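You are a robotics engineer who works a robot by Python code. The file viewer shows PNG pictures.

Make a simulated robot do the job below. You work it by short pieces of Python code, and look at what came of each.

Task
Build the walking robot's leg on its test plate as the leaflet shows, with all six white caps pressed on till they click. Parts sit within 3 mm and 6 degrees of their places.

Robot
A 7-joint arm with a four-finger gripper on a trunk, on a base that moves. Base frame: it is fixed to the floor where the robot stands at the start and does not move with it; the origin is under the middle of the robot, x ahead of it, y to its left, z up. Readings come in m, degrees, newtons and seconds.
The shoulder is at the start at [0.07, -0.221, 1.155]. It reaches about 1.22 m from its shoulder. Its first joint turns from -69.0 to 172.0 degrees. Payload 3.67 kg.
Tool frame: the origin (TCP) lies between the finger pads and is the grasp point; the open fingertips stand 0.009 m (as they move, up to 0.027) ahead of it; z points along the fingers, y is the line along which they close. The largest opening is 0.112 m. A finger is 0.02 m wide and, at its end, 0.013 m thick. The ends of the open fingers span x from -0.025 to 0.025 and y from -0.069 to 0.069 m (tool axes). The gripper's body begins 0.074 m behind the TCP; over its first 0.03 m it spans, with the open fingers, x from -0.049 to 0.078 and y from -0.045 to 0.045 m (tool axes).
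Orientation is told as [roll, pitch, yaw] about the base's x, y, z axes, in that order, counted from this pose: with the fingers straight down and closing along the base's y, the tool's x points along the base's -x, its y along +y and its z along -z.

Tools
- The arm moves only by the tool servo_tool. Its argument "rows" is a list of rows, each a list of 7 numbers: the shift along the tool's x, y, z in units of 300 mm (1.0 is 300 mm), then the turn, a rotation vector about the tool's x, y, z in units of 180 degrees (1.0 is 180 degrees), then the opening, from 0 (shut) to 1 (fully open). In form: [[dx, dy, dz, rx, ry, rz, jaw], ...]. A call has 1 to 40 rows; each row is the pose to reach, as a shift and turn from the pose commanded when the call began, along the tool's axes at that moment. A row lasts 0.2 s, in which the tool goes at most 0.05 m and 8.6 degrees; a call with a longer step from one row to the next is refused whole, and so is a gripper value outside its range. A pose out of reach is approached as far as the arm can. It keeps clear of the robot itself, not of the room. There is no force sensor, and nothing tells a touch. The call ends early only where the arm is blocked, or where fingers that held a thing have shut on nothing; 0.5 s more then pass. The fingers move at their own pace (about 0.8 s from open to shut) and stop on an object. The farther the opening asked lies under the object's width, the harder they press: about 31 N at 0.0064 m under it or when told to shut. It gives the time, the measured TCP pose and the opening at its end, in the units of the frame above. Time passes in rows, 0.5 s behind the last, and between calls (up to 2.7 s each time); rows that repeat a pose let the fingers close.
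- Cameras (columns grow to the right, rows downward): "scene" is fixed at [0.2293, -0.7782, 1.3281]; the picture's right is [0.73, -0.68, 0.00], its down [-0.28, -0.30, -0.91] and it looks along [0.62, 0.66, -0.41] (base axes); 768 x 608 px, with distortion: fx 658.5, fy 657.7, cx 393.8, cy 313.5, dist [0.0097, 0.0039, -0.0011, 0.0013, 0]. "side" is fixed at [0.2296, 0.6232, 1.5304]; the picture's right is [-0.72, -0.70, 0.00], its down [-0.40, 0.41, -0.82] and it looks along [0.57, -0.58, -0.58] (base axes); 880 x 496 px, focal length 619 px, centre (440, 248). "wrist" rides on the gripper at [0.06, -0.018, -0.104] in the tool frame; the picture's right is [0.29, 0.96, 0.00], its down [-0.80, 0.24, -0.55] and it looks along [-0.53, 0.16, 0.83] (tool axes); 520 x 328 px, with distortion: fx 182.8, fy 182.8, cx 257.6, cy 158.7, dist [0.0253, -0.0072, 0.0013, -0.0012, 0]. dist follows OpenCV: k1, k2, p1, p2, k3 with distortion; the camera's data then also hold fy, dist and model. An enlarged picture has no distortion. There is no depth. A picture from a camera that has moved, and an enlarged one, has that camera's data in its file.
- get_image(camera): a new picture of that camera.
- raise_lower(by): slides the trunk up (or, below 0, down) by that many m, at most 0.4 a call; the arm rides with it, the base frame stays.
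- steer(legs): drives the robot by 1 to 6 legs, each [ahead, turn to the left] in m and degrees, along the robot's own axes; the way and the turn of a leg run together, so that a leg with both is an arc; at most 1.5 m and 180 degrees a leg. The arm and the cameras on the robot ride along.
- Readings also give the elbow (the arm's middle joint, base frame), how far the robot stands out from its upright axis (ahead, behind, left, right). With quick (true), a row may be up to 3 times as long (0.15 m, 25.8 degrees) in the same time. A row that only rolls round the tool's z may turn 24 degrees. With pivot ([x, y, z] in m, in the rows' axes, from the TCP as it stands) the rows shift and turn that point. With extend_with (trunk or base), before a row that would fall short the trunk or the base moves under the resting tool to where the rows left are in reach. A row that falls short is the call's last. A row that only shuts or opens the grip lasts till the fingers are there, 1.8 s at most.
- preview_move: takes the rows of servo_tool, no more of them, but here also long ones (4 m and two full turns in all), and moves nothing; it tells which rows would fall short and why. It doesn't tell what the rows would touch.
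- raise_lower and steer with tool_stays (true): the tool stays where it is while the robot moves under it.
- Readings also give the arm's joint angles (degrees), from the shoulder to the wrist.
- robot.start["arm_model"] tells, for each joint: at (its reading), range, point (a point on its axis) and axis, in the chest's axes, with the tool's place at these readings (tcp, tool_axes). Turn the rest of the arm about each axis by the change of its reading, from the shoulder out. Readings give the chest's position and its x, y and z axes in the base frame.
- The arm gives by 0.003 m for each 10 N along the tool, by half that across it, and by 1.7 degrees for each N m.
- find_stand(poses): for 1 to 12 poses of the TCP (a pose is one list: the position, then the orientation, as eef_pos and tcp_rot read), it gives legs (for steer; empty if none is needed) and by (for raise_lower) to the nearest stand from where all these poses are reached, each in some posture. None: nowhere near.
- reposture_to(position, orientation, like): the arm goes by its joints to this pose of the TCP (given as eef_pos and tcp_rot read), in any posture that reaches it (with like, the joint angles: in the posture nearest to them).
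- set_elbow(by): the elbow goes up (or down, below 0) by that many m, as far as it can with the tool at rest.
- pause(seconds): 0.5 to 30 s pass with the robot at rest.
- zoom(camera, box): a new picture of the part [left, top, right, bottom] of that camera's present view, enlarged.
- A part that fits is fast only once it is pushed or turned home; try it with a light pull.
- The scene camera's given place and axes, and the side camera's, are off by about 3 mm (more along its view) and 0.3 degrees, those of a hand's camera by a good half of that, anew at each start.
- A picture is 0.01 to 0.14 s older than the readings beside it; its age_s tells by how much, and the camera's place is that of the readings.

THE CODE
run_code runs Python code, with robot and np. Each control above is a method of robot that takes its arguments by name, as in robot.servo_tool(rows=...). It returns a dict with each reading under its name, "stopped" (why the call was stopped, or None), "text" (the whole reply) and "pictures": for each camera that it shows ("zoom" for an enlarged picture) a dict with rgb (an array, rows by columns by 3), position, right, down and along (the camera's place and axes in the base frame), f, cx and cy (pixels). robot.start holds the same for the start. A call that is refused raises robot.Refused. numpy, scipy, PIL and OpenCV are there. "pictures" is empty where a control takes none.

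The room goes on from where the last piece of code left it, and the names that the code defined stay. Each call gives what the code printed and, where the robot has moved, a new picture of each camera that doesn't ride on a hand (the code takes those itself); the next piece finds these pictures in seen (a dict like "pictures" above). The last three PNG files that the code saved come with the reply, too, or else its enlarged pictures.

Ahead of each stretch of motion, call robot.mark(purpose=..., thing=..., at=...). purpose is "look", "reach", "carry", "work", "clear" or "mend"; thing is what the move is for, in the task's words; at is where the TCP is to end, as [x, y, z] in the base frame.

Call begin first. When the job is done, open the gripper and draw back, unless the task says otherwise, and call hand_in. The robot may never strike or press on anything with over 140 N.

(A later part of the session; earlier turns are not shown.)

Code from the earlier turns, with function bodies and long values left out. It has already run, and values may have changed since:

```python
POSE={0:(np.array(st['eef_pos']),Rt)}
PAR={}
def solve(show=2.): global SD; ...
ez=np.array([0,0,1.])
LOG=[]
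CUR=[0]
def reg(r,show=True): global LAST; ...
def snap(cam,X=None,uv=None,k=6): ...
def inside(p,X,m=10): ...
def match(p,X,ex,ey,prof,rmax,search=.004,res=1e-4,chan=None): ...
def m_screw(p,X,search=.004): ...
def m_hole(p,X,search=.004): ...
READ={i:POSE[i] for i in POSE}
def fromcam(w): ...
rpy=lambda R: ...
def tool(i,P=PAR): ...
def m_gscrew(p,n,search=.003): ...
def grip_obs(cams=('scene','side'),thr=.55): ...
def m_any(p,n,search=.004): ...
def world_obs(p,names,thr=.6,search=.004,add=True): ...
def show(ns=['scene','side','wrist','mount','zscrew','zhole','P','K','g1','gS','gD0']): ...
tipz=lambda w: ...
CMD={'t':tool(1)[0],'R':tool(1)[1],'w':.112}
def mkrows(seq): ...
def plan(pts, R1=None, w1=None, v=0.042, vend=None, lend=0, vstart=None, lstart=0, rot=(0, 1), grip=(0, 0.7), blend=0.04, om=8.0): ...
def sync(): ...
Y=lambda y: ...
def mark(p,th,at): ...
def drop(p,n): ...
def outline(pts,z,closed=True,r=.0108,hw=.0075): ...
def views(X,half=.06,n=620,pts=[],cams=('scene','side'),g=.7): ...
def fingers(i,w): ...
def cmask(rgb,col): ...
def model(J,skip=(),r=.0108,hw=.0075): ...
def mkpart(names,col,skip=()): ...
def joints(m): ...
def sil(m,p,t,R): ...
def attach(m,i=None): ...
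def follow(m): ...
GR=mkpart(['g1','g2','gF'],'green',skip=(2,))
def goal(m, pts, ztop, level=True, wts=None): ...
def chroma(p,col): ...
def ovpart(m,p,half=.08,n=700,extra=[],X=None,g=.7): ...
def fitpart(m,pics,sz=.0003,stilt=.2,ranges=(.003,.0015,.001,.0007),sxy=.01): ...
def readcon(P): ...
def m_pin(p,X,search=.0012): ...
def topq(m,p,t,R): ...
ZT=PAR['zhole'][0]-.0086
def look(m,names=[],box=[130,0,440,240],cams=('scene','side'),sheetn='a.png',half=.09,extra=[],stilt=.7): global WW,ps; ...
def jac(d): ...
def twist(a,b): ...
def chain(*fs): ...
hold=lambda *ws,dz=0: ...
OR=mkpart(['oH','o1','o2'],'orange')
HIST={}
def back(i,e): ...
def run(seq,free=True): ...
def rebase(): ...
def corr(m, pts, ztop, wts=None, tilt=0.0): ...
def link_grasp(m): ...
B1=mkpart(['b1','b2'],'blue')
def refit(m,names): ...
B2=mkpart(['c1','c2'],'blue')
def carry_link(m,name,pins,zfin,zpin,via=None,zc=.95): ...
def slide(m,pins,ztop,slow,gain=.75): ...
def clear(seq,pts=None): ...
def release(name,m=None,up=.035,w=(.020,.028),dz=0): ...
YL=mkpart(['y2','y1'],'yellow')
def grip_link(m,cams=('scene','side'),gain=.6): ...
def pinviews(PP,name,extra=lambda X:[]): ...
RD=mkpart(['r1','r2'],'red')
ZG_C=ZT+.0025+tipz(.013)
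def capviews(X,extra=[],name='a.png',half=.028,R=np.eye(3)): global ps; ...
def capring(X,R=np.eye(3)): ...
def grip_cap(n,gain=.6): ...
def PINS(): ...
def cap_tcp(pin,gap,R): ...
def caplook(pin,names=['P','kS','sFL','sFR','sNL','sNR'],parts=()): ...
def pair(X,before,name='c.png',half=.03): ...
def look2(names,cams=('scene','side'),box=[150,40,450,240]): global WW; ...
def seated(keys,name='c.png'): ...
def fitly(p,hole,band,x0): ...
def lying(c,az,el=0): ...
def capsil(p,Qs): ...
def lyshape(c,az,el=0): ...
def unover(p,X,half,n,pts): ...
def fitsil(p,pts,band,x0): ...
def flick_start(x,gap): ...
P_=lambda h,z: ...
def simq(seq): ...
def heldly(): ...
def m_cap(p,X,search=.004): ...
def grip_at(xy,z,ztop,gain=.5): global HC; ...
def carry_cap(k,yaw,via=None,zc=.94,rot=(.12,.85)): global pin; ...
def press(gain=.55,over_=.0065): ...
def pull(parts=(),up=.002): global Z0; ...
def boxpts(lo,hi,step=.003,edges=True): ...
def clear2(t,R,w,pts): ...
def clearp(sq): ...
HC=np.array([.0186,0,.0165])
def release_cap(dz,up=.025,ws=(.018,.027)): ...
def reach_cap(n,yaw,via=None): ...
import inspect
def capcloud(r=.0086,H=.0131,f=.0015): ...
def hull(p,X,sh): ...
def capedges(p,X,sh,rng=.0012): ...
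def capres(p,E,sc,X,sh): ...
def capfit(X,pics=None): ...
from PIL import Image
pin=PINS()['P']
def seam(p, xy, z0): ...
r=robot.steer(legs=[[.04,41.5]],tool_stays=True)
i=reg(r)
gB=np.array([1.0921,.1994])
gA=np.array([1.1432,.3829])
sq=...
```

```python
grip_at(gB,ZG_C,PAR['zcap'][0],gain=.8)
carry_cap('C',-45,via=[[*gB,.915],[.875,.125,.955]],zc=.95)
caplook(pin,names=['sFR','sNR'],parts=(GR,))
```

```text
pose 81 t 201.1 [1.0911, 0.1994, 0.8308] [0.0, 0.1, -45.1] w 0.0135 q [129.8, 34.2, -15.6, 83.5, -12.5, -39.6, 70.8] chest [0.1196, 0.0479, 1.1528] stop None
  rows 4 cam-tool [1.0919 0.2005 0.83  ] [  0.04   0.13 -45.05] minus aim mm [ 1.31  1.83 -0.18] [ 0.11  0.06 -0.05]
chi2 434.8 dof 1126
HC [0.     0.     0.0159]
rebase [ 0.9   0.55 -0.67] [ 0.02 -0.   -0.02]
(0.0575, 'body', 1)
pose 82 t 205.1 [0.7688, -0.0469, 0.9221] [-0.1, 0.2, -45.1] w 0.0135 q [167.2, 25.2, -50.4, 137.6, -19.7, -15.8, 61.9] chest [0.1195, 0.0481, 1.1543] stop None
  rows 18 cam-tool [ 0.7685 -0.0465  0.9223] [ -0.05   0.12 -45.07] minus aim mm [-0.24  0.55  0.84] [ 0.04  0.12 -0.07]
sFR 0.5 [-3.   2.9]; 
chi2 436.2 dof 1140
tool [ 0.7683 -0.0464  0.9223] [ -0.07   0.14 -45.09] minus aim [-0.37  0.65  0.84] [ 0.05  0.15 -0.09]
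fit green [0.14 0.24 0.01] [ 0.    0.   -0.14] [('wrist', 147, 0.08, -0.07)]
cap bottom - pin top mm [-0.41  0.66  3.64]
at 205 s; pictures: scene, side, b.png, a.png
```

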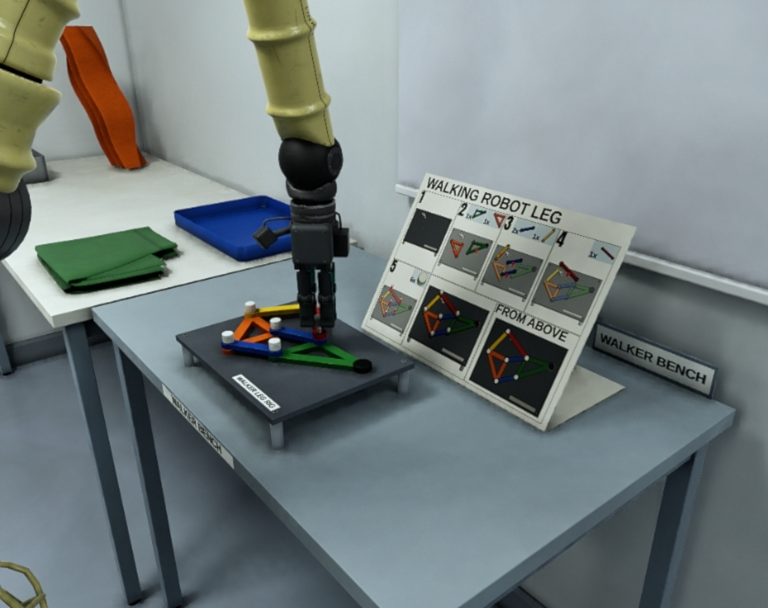

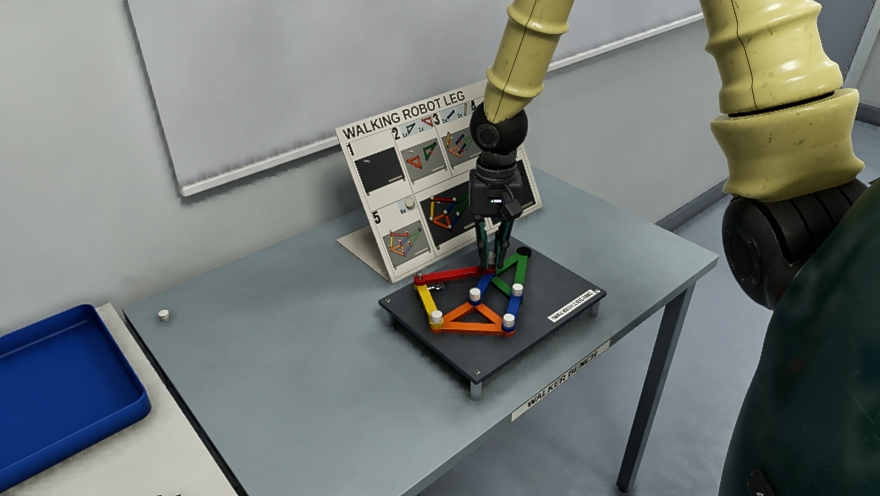

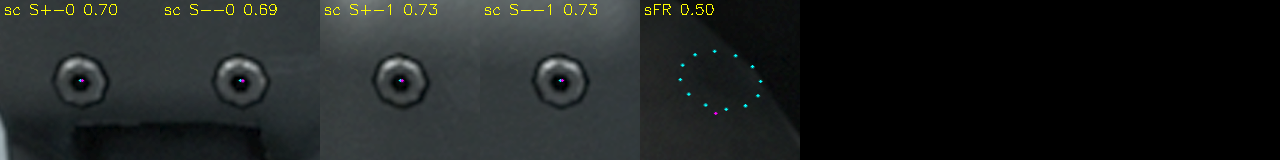

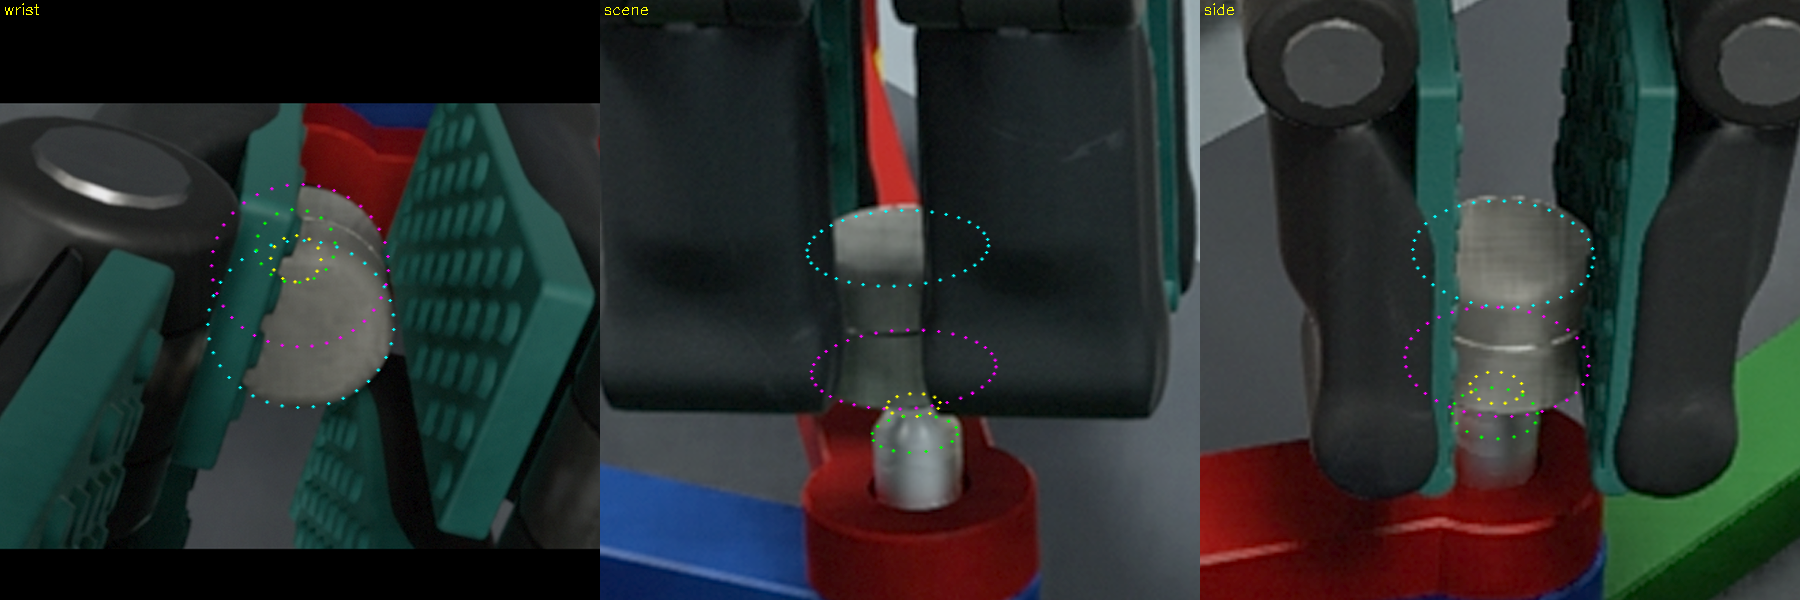

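```python
r=press(gain=.7,over_=.0065); print(r['chest axes'][2])
caplook(pin,names=[]); t,R=tool(CUR[0]); print('seam',seam(snap('side',pin),(t+R@HC)[:2],.8893))
```

```text
pose 83 t 206.6 [0.7681, -0.0465, 0.9111] [0.1, 0.1, -45.1] w 0.0135 q [165.6, 26.3, -50.2, 137.4, -19.6, -14.1, 61.7] chest [0.1189, 0.0469, 1.1535] stop None
  rows 7 cam-tool [ 0.7675 -0.0474  0.9105] [  0.1    0.07 -45.06] minus aim mm [-1.45  0.16  7.18] [ 0.12 -0.02 -0.06]
[-0.0008, -0.0001, 1.0]

chi2 438.7 dof 1154
tool [ 0.7681 -0.0471  0.911 ] [  0.09   0.1  -45.08] minus aim [-0.85  0.38  7.68] [ 0.14  0.01 -0.08]
cap bottom - pin top mm [-0.57 -0.05 -7.66]
seam 889.3
at 207 s; pictures: scene, side, b.png, a.png
```

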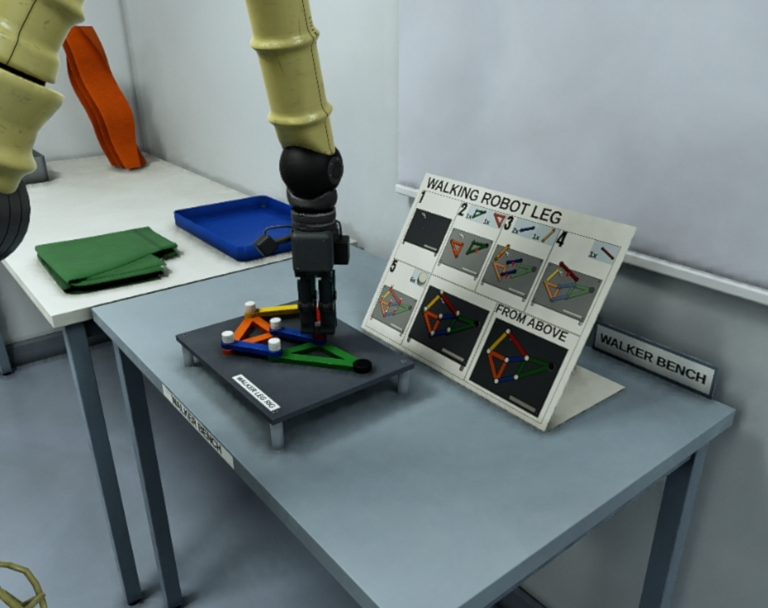

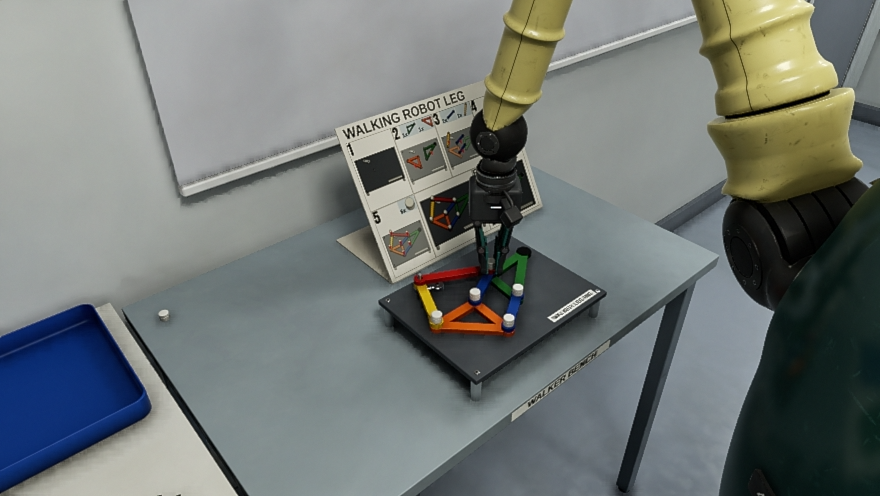

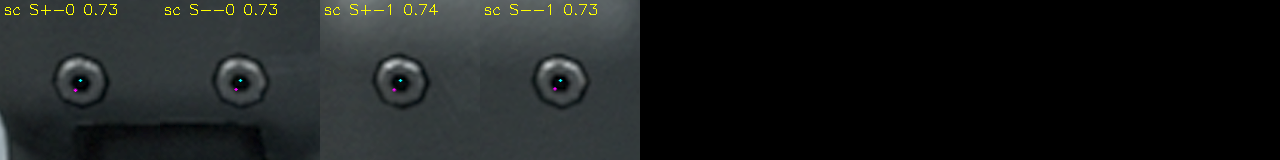

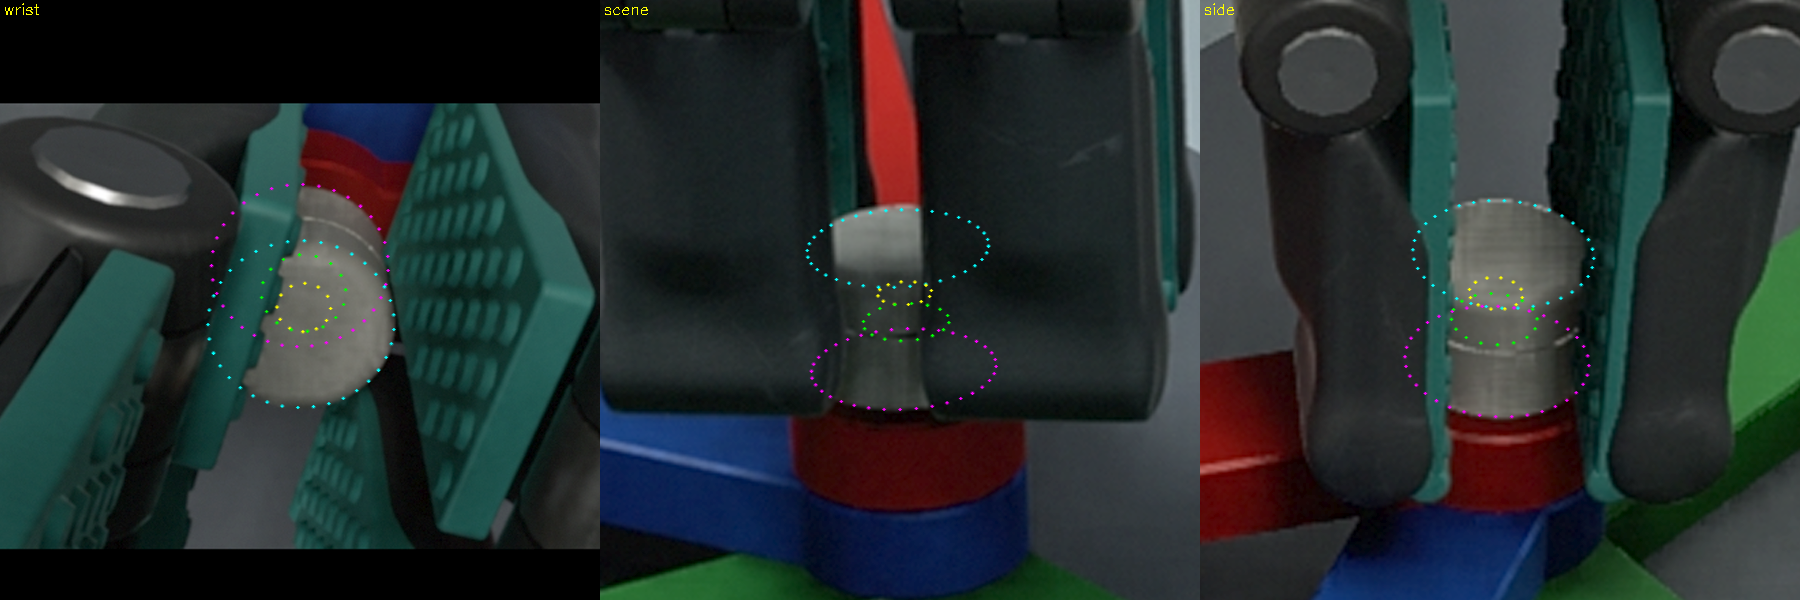

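```python
pull((GR,),up=.0017); print(LAST['chest axes'][2])
```

```text
fit green [-0.5   0.09  0.02] [-0.03  0.06  0.33] [('scene', 203, 0.1, -0.09), ('side', 164, 0.16, -0.16)]
pose 84 t 207.5 [0.7683, -0.0473, 0.9133] [0.1, 0.1, -45.1] w 0.0135 q [166.1, 25.9, -50.4, 137.6, -19.4, -14.4, 61.5] chest [0.1179, 0.0484, 1.154] stop None
  rows 3 cam-tool [ 0.768  -0.0481  0.9124] [  0.09   0.16 -45.09] minus aim mm [-0.99 -0.56 -0.29] [ 0.17  0.05 -0.09]
chi2 442.1 dof 1168
hand lift mm 1.2609948522447345
fit green [-1.1   0.25  1.25] [-0.3  -0.32 -0.01] [('scene', 202, 0.14, -0.13), ('side', 162, 0.17, -0.15)]
part lift mm [1.25 0.72 1.72]
[0.0005, -0.0003, 1.0]
at 208 s; pictures: scene, side, c.png
```

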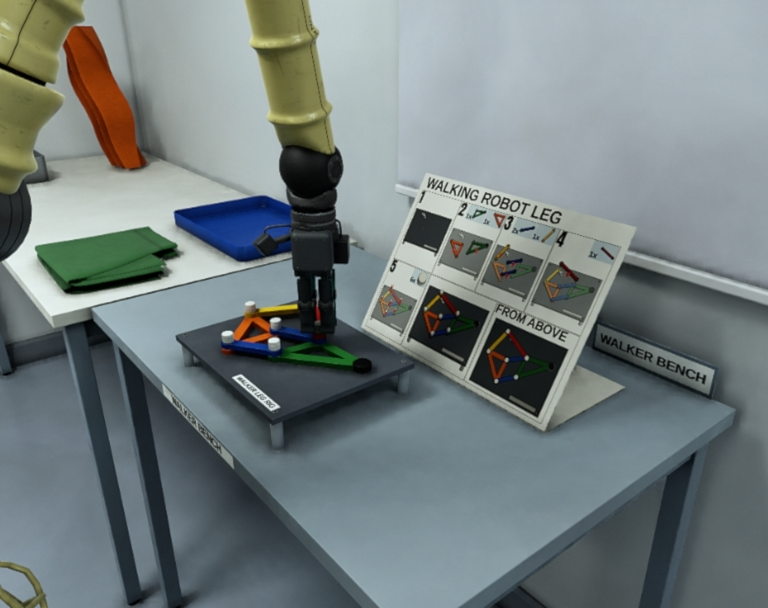

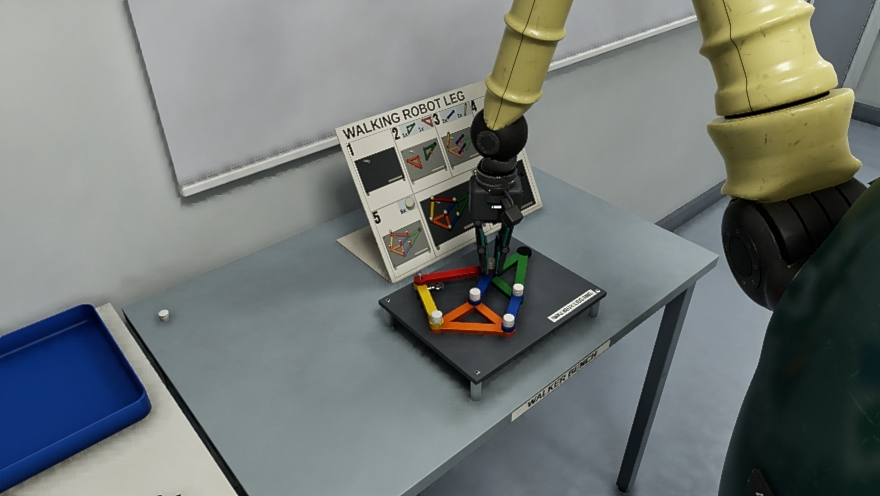

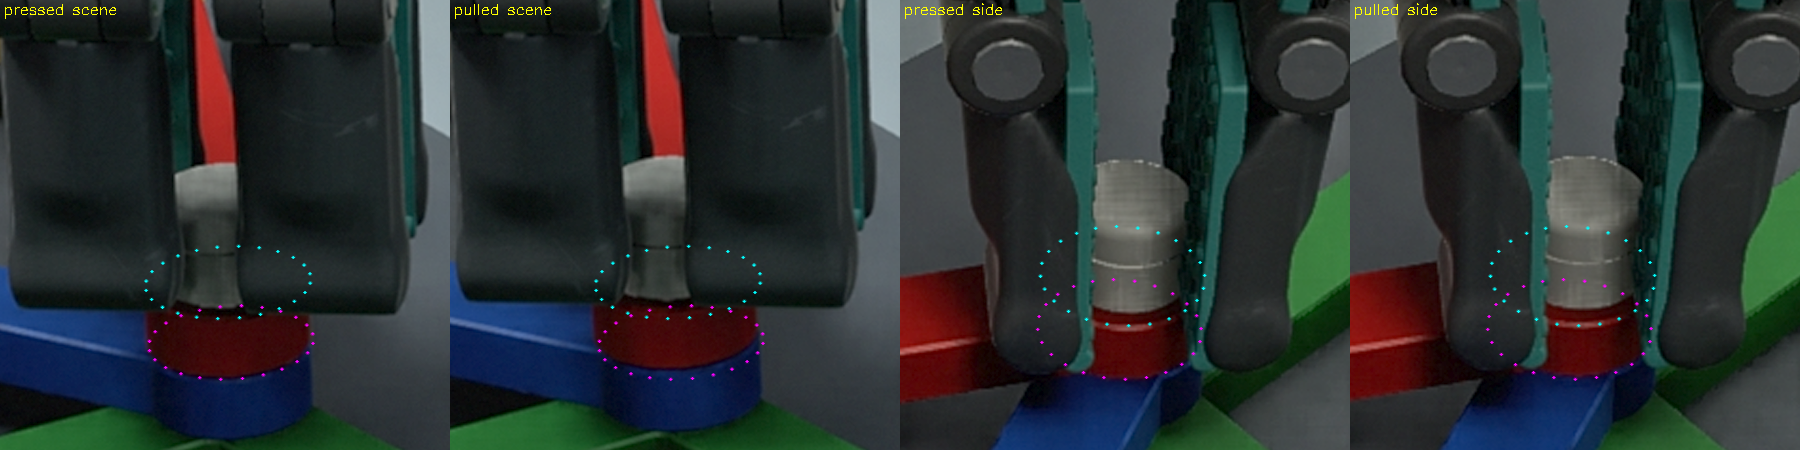

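```python
c=CMD['t'].copy(); c1=c+[.0016,0,-.0007]; c2=c+[.0016,0,-.0025]; R1=Y(-44.65)
s1=chain(lambda:[(c1,R1,.006),(c2,R1,.006)],hold(.006,.018,.027),lambda:plan([c2+.03*ez],w1=.029,vstart=.012,lstart=.008))
mark('clear','white cap',c2+.03*ez); r=run(s1); rebase()
c=CMD['t']; sq=plan([[c[0]+.005,c[1]+.01,.955],[.875,.135,.96],[*gA,.935],[*gA,ZG_C+.055]],Y(-45),blend=.05)
print(clear(sq)); assert clear(sq)[0]>.02
mark('reach','white cap',[*gA,ZG_C]); r=run(sq); print(r['chest axes'][2]); look2([])
for m,k in((OR,'PAB'),(GR,'CDF'),(B1,'CP'),(B2,'DB'),(YL,'KA'),(RD,'KC')): refit(m,k)
PP=PINS()
for k in 'ABDPC': X,_,res=capfit(PP[k]+.0062*ez); print(k,(X*1000).round(2),round(res,3))
capviews(np.r_[gA,PAR['zcap'][0]])
```

```text
pose 85 t 210.0 [0.7697, -0.0472, 0.9414] [0.1, 0.2, -44.6] w 0.0271 q [169.5, 23.6, -51.0, 137.5, -18.8, -18.5, 60.3] chest [0.1179, 0.0484, 1.1542] stop None
  rows 8 cam-tool [ 0.7679 -0.0478  0.9414] [  0.09   0.12 -44.57] minus aim mm [-2.67 -0.3   1.16] [0.15 0.02 0.08]
rebase [-0.85  0.18  0.56] [ 0.02  0.06 -0.05]
(0.083, 'body', 16)
pose 86 t 214.1 [1.1431, 0.3824, 0.8839] [0.0, -0.1, -45.0] w 0.0271 q [117.5, 23.6, -9.6, 59.0, -2.6, -56.0, 73.7] chest [0.1184, 0.0484, 1.1542] stop None
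  rows 18 cam-tool [1.1435 0.3827 0.8816] [  0.06  -0.14 -45.13] minus aim mm [ 0.31 -0.22 -2.32] [-0.05 -0.14 -0.13]
[0.0009, -0.0003, 1.0]

chi2 450.5 dof 1182
tool [1.1428 0.3831 0.8828] [  0.04  -0.14 -45.09] minus aim [-0.45  0.23 -1.18]
fit orange [-0.06 -0.02  0.08] [-0.03  0.03  0.06] [('scene', 168, 0.08, -0.07), ('side', 203, 0.11, -0.11)]
PAB [[-0.48, 0.37], [-1.03, 0.44], [-0.6, -0.02]] [0.8636 0.8632 0.8631]
fit green [ 1.35 -0.61  0.01] [0.03 0.03 0.75] [('scene', 203, 0.09, -0.07), ('side', 180, 0.09, -0.03)]
CDF [[0.24, -0.31], [0.16, -0.82], [0.96, -0.26]] [0.8635 0.8631 0.8629]
fit blue [-0.17 -0.33 -0.09] [ 0.06 -0.6  -0.64] [('scene', 90, 0.09, -0.06), ('side', 98, 0.11, -0.1)]
CP [[-0.5, -0.51], [0.23, -0.25]] [0.8723 0.872 ]
fit blue [ 0.32 -1.21 -0.08] [ 0.14 -0.2  -0.07] [('scene', 101, 0.11, -0.05), ('side', 106, 0.16, -0.08)]
DB [[-0.3, -0.45], [-0.24, -0.44]] [0.8722 0.8721]
fit yellow [ 0.23 -0.01 -0.17] [ 0.5  -0.35  0.22] [('scene', 104, 0.08, -0.07), ('side', 107, 0.18, -0.18)]
KA [[-0.3, 0.36], [-0.3, 0.35]] [0.8721 0.8719]
fit red [ 0.39 -0.15 -0.07] [-0.13 -0.17  0.26] [('scene', 149, 0.17, -0.14), ('side', 166, 0.09, -0.04)]
KC [[-0.34, 0.17], [-0.08, 0.02]] [0.8811 0.8812]
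A [744.82 108.71 886.61] 0.048
B [659.22  35.77 886.66] 0.035
D [697.49 -33.66 886.67] 0.026
P [738.91  25.62 886.76] 0.029
C [769.55 -47.38 895.75] 0.023
at 214 s; pictures: scene, side, b.png, a.png
```

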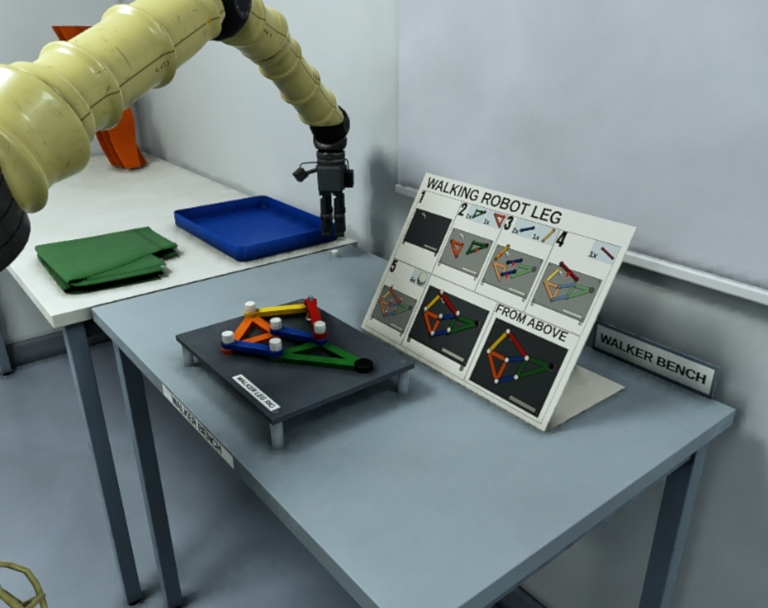

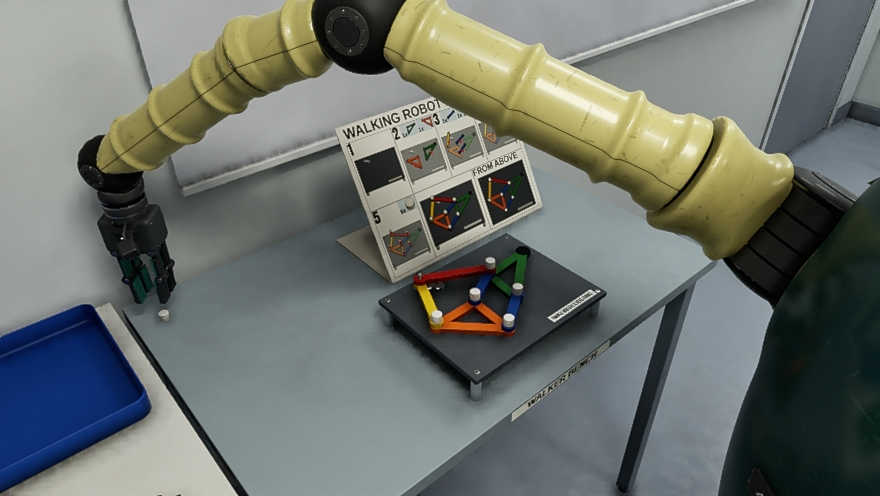

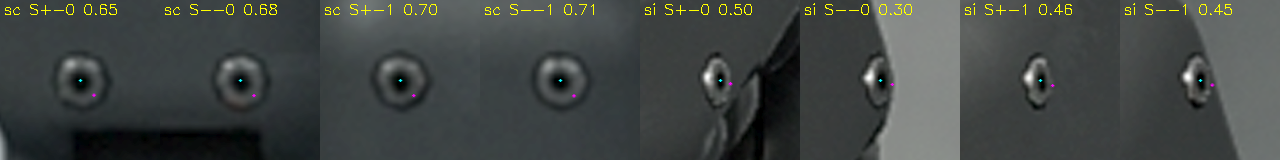

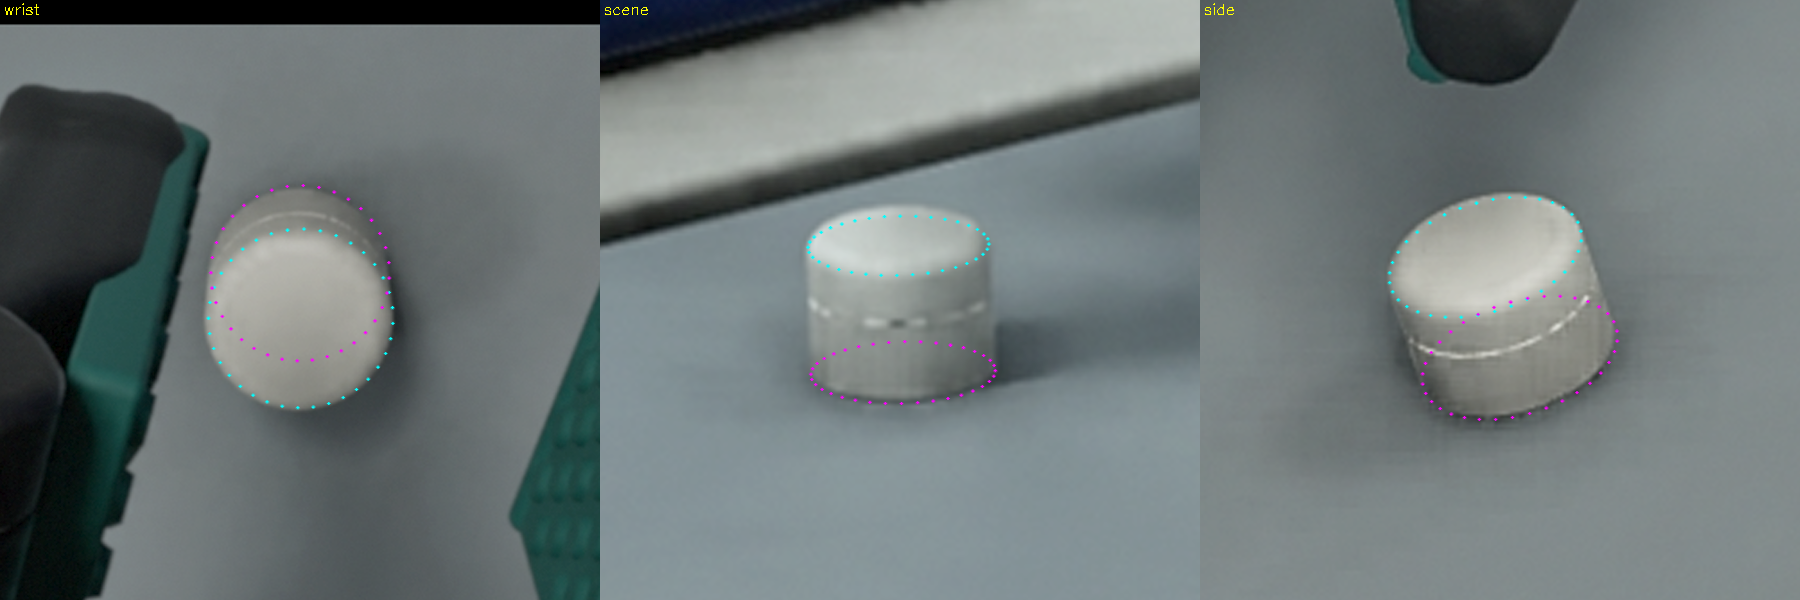

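```python
dd=np.r_[gA,ZG_C+.0002]-tool(CUR[0])[0]; dd[:2]*=.5
r=run(chain(lambda:plan([CMD['t']+dd],v=.025,vend=.004,lend=.006),hold(.020,.014,.006,.006)),False)
grip_obs(thr=.5); solve(3); t,R=tool(CUR[0]); HC=np.array([0,0,t[2]-PAR['zcap'][0]-.0003]); print('HC',HC); assert .0115<r['width']<.0155
carry_cap('K',-45,via=[[*gA,.93]],zc=.955)
caplook(pin,names=[],parts=(RD,))
```

```text
pose 87 t 217.0 [1.1428, 0.3827, 0.8304] [0.0, -0.1, -45.0] w 0.0133 q [113.3, 23.9, -8.6, 57.8, -1.7, -53.4, 73.2] chest [0.1181, 0.0485, 1.1542] stop None
  rows 9 cam-tool [1.1427 0.3833 0.831 ] [ -0.03  -0.06 -45.  ] minus aim mm [-0.77  0.53  0.62] [-0.06 -0.02  0.  ]
chi2 451.4 dof 1196
HC [0.     0.     0.0168]
rebase [-0.07 -0.01 -0.13] [-0.04 -0.    0.01]
(0.0829, 'body', 0)
pose 88 t 221.0 [0.8347, 0.0604, 0.9223] [0.0, -0.1, -45.0] w 0.0133 q [158.5, 23.5, -36.2, 128.1, -13.4, -21.2, 67.9] chest [0.1182, 0.0486, 1.154] stop None
  rows 19 cam-tool [0.8344 0.0597 0.9225] [ -0.05  -0.13 -45.03] minus aim mm [ 1.31 -0.64  0.42] [-0.12 -0.06 -0.03]

chi2 456.8 dof 1210
tool [0.8343 0.0604 0.9235] [ -0.04  -0.13 -45.02] minus aim [1.23 0.12 1.36] [-0.12 -0.06 -0.02]
fit red [0.35 0.63 0.01] [-0.   -0.    0.22] [('wrist', 108, 0.13, -0.12)]
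cap bottom - pin top mm [1.25 0.09 4.16]
at 221 s; pictures: scene, side, b.png, a.png
```

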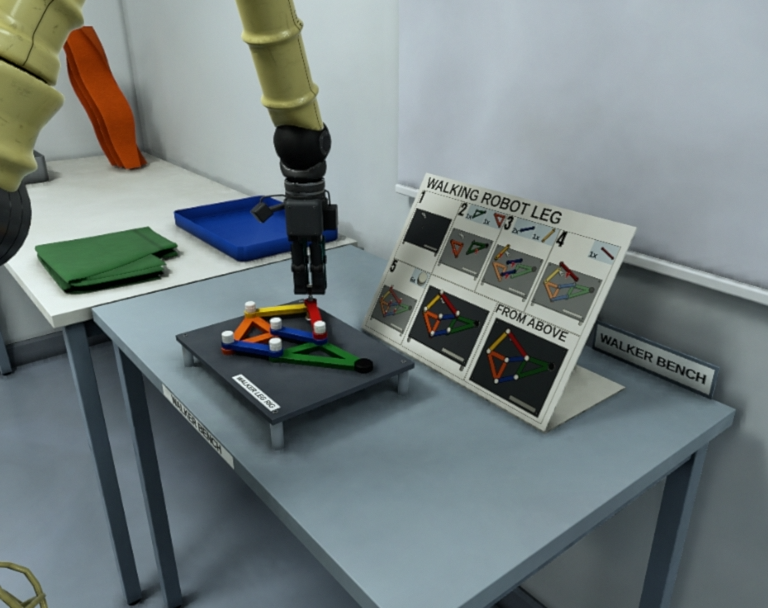

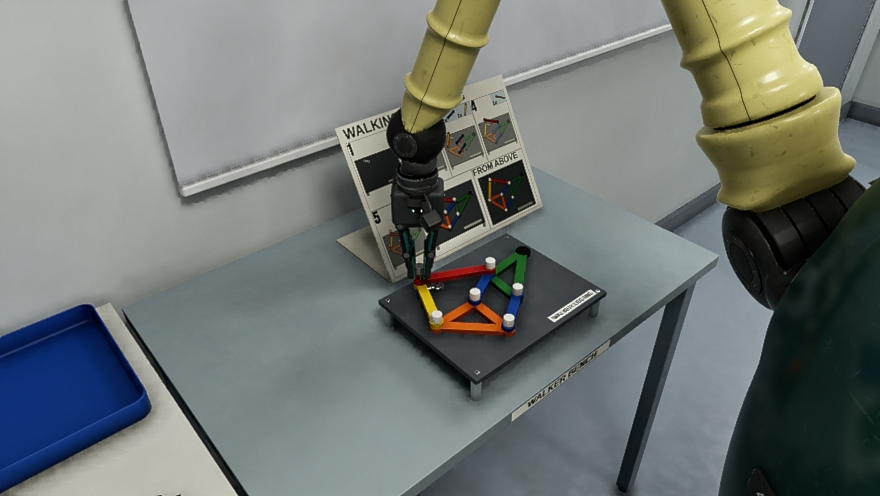

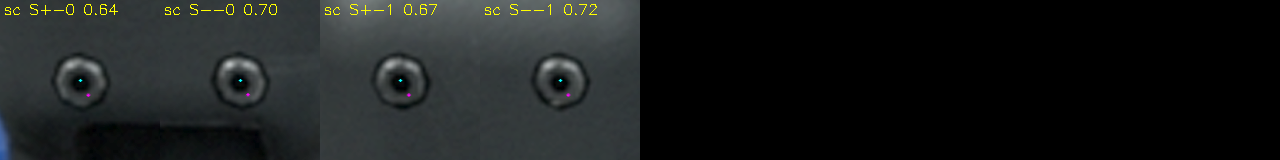

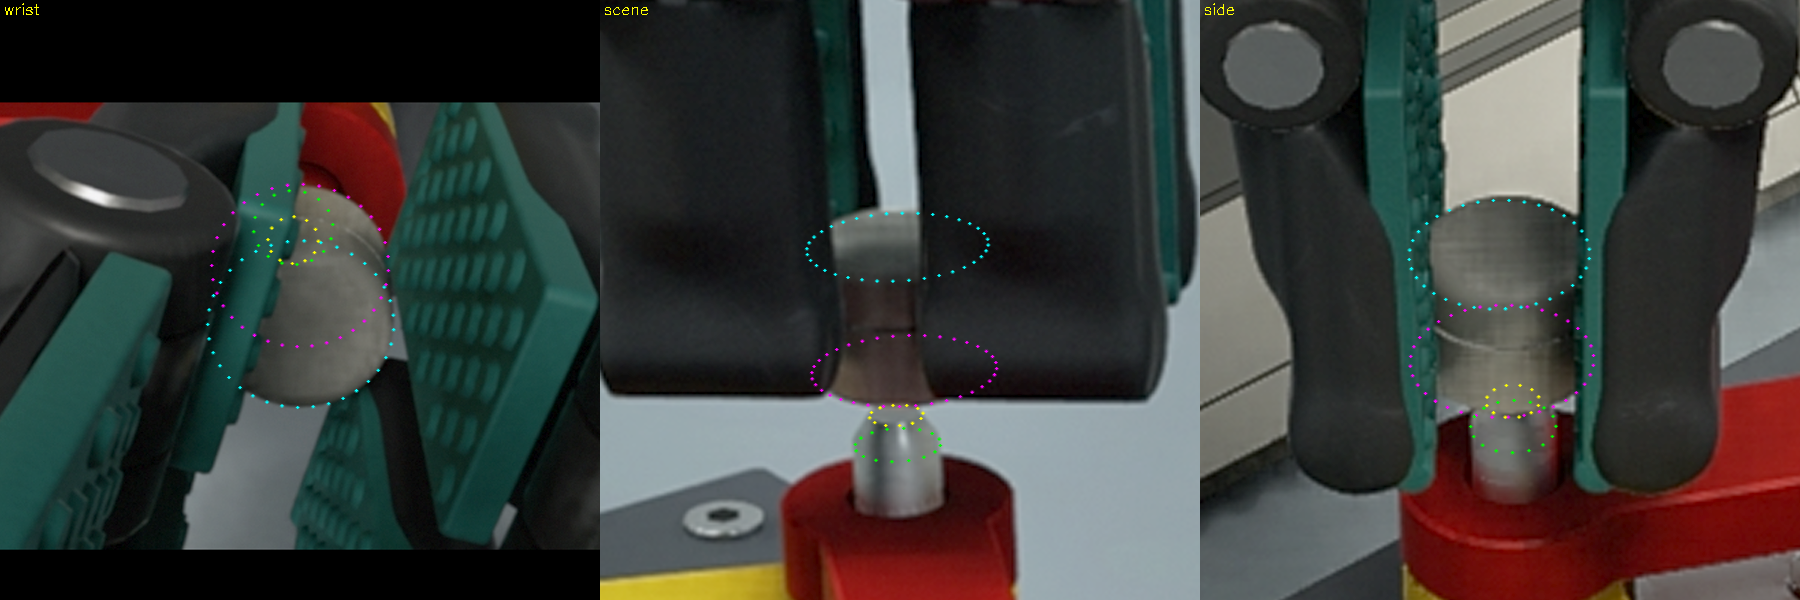

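```python
r=press(gain=.6,over_=.0058); print(r['chest axes'][2])
caplook(pin,names=[]); print('seam',seam(snap('side',pin),pin[:2],.8893))
```

```text
pose 89 t 222.4 [0.8329, 0.06, 0.9119] [0.1, -0.2, -45.0] w 0.0133 q [157.0, 24.0, -35.8, 128.1, -13.2, -19.6, 67.9] chest [0.1182, 0.0485, 1.1547] stop None
  rows 6 cam-tool [0.8331 0.0598 0.9119] [  0.12  -0.18 -45.09] minus aim mm [ 0.71 -0.39  7.79] [-0.04 -0.21 -0.09]
[-0.0007, -0.0006, 1.0]

chi2 458.3 dof 1224
tool [0.8328 0.0602 0.9121] [  0.11  -0.19 -45.06] minus aim [ 0.44 -0.05  7.99] [-0.06 -0.21 -0.06]
cap bottom - pin top mm [-0.25 -0.12 -7.17]
seam 889.45
at 222 s; pictures: scene, side, b.png, a.png
```

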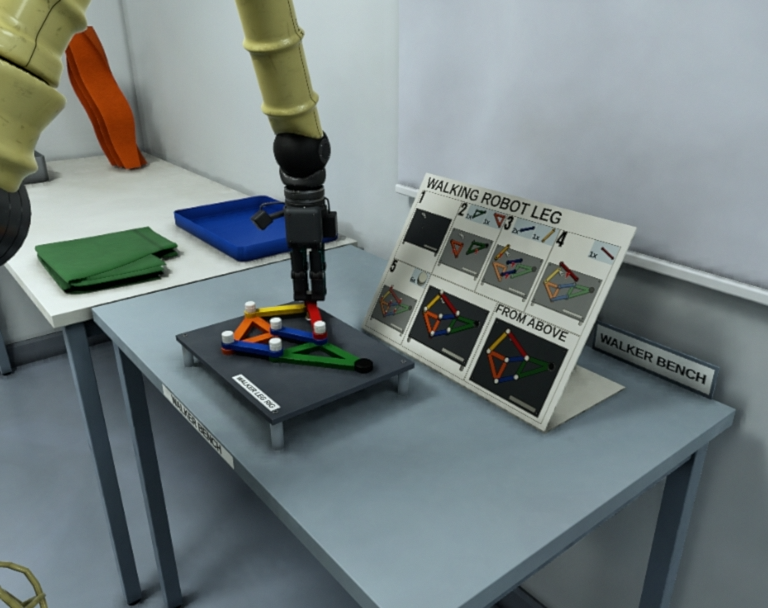

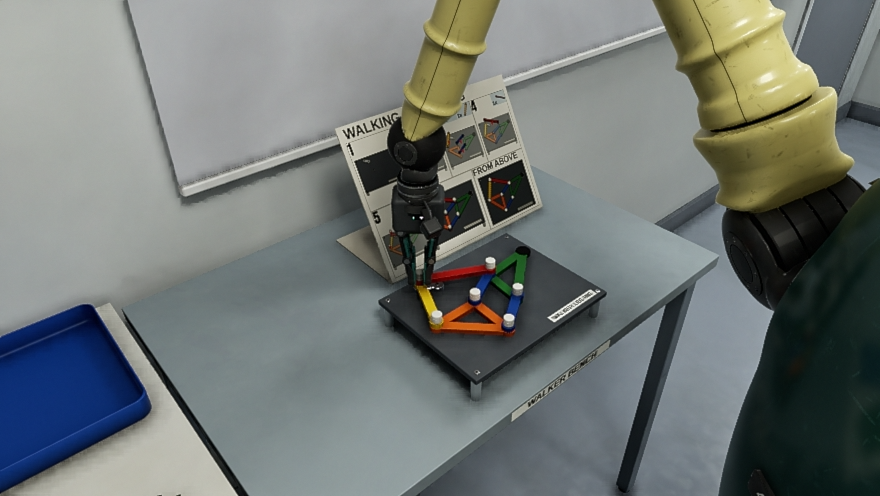

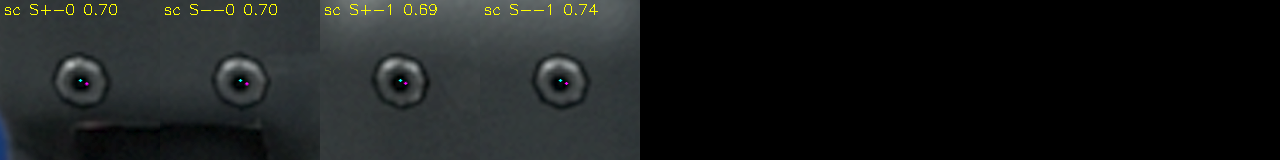

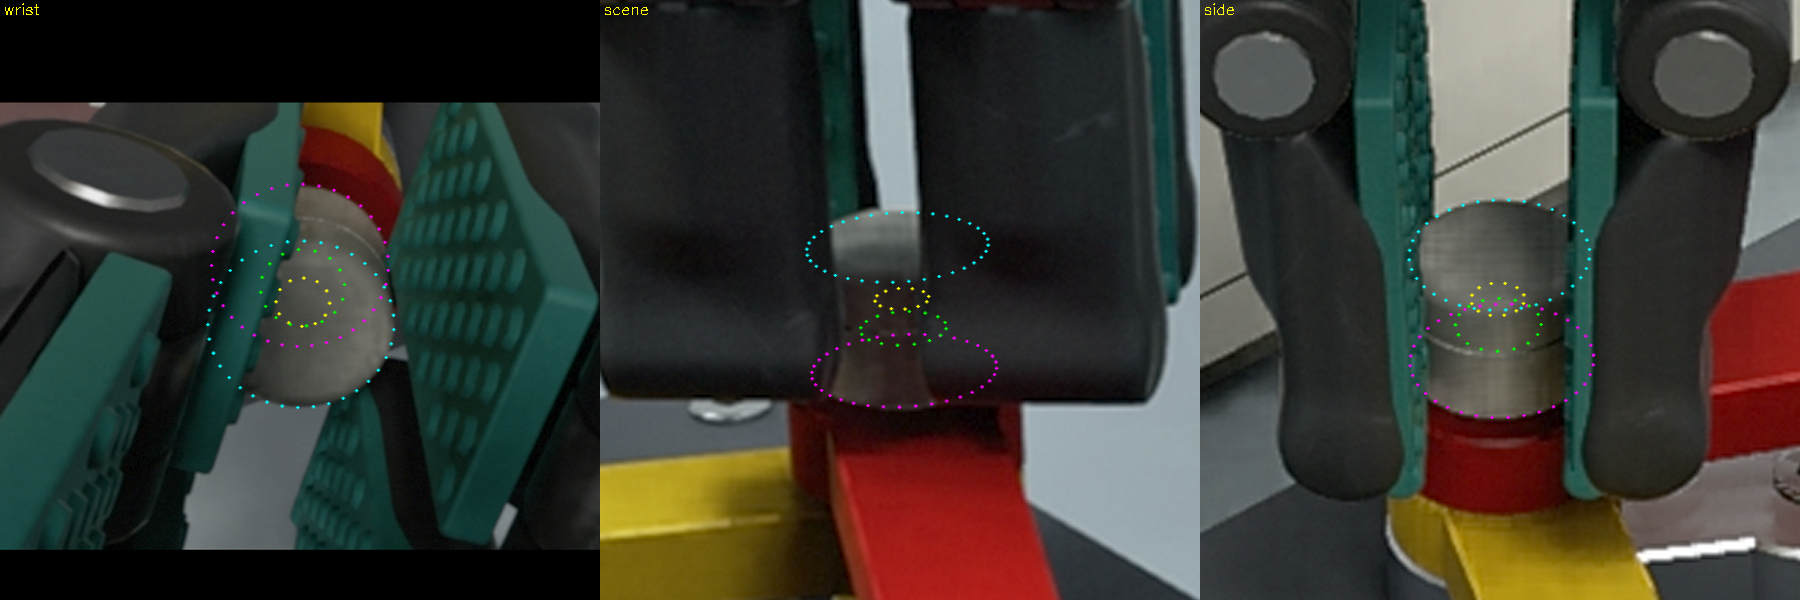

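```python
pull((),up=.0017); print(LAST['chest axes'][2],'free',LOG[-3][1]['chest axes'][2]); print('seam',seam(snap('side',pin),pin[:2],.8903))
```

```text
pose 90 t 223.3 [0.833, 0.0601, 0.9119] [0.0, -0.2, -45.1] w 0.0133 q [157.1, 23.8, -35.9, 128.3, -13.1, -19.8, 67.8] chest [0.12, 0.0482, 1.1536] stop None
  rows 3 cam-tool [0.8327 0.0601 0.912 ] [ -0.04  -0.15 -45.1 ] minus aim mm [ 0.37 -0.16 -1.78] [-0.13 -0.08 -0.1 ]
chi2 459.1 dof 1238
hand lift mm -0.09289977371373936
[0.0009, -0.0003, 1.0] free [0.0008, 0.0, 1.0]
seam 894.3
at 223 s; pictures: scene, side, c.png
```

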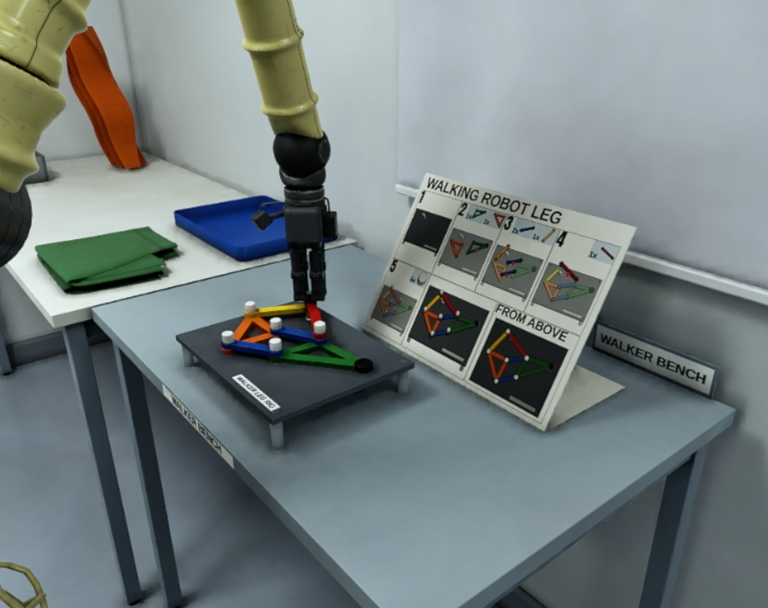

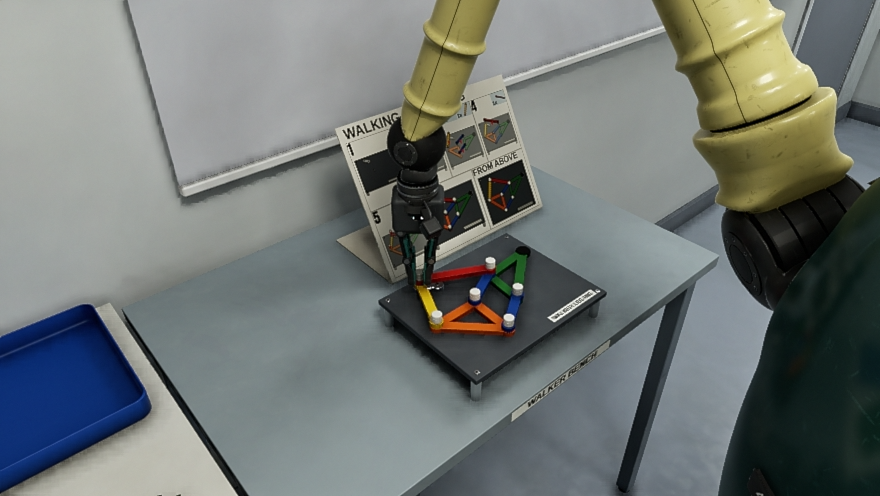

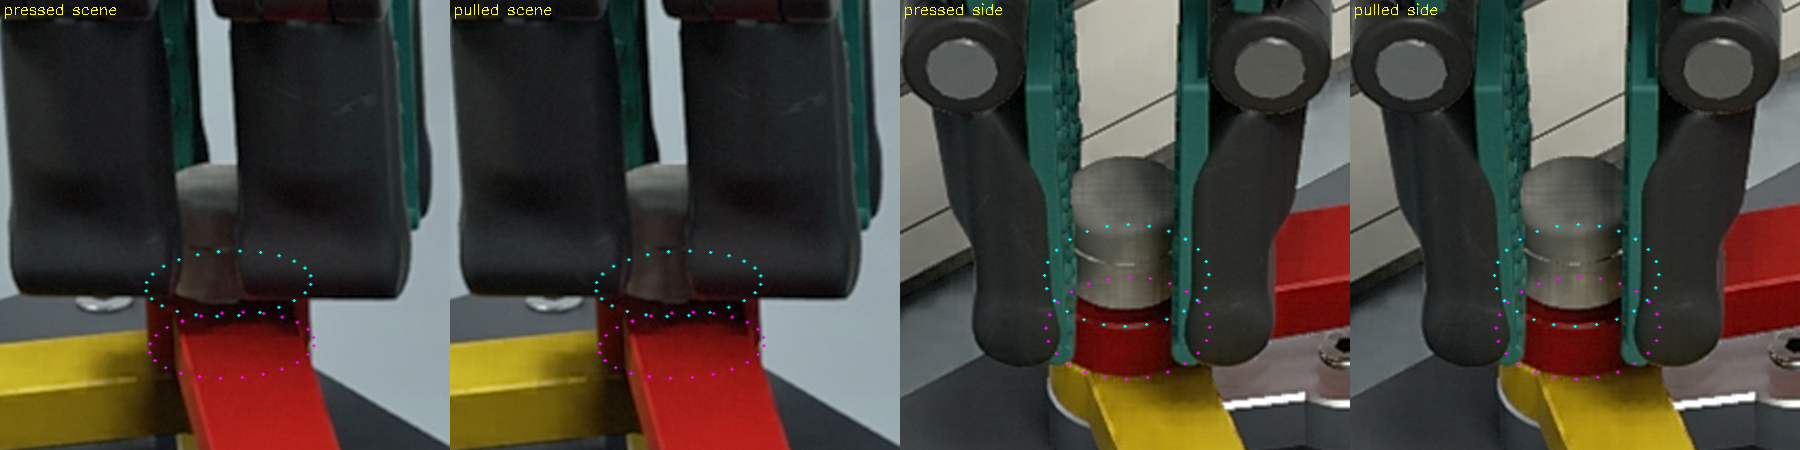

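```python
c=CMD['t'].copy(); W2=np.array([.83,.22,1.06])
sq=chain(hold(.006,.018,.027,dz=-.0025),lambda:plan([[c[0],c[1],.99],W2],w1=.112,vstart=.012,lstart=.01,grip=(.12,.9),blend=.04))
print(clear(sq)); assert clear(sq)[0]>.02
mark('clear','white cap',W2); r=run(sq)
for m,k in((OR,'PAB'),(GR,'CDF'),(B1,'CP'),(B2,'DB'),(YL,'KA'),(RD,'KC')): refit(m,k)
PP=PINS()
for k in 'ABDPCK': X,_,res=capfit(PP[k]+.0062*ez); print(k,(X*1000).round(2),'off pin',((X-PP[k])*1000).round(2),round(res,3))
seated('DPBACK')
z1=robot.zoom(camera='scene',box=[350,165,650,435])['pictures']['zoom']['rgb']; Image.fromarray(z1).save('a.png')
z2=robot.zoom(camera='side',box=[380,225,600,349])['pictures']['zoom']['rgb']; Image.fromarray(z2).save('b.png')
```

```text
(0.0867, 'fing', 2)
pose 91 t 226.8 [0.83, 0.2184, 1.059] [0.0, 0.0, -45.0] w 0.1115 q [162.1, 11.1, -22.5, 119.7, -4.7, -39.6, 76.2] chest [0.1195, 0.0484, 1.1541] stop None
  rows 13 cam-tool [0.8305 0.2186 1.0591] [  0.02  -0.01 -44.94] minus aim mm [ 0.49 -1.41 -0.89] [ 0.01 -0.02  0.06]
fit orange [ 0.03 -0.09 -0.11] [ 0.03  0.01 -0.01] [('scene', 167, 0.09, -0.07), ('side', 204, 0.12, -0.12)]
PAB [[-0.46, 0.3], [-1.0, 0.37], [-0.58, -0.08]] [0.8635 0.8631 0.8629]
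fit green [-0.    0.08 -0.09] [ 0.01 -0.    0.01] [('scene', 204, 0.08, -0.07), ('side', 179, 0.12, -0.12)]
CDF [[0.22, -0.21], [0.14, -0.73], [0.96, -0.17]] [0.8634 0.863  0.8628]
fit blue [-0.07  0.11  0.06] [ 0.15 -0.2   0.03] [('scene', 86, 0.07, -0.03), ('side', 97, 0.12, -0.09)]
CP [[-0.56, -0.38], [0.13, -0.13]] [0.8723 0.8721]
fit blue [ 0.03 -0.05 -0.11] [ 0.03 -0.13 -0.03] [('scene', 104, 0.11, -0.03), ('side', 111, 0.16, -0.11)]
DB [[-0.31, -0.49], [-0.2, -0.47]] [0.8721 0.872 ]
fit yellow [ 0.04  0.01 -0.04] [ 0.23 -0.1   0.04] [('scene', 105, 0.06, -0.05), ('side', 106, 0.16, -0.16)]
KA [[-0.25, 0.42], [-0.29, 0.35]] [0.872  0.8719]
fit red [-0.04  0.    0.02] [-0.15 -0.24 -0.02] [('scene', 131, 0.19, -0.17), ('side', 135, 0.05, -0.03)]
KC [[-0.37, 0.18], [-0.16, 0.05]] [0.8811 0.8812]
A [744.82 108.67 886.6 ] off pin [ 0.09 -0.16  5.98] 0.044
B [659.24  35.76 886.64] off pin [ 0.14 -0.18  6.02] 0.033
D [697.5  -33.67 886.66] off pin [0.01 0.2  6.03] 0.023
P [738.92  25.6  886.74] off pin [-0.17 -0.02  6.37] 0.031
C [769.54 -47.39 895.73] off pin [-0.13 -0.13  6.09] 0.025
K [832.98  60.34 895.84] off pin [-0.12  0.06  6.44] 0.031
at 227 s; pictures: scene, side, c.png, a.png, b.png
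```

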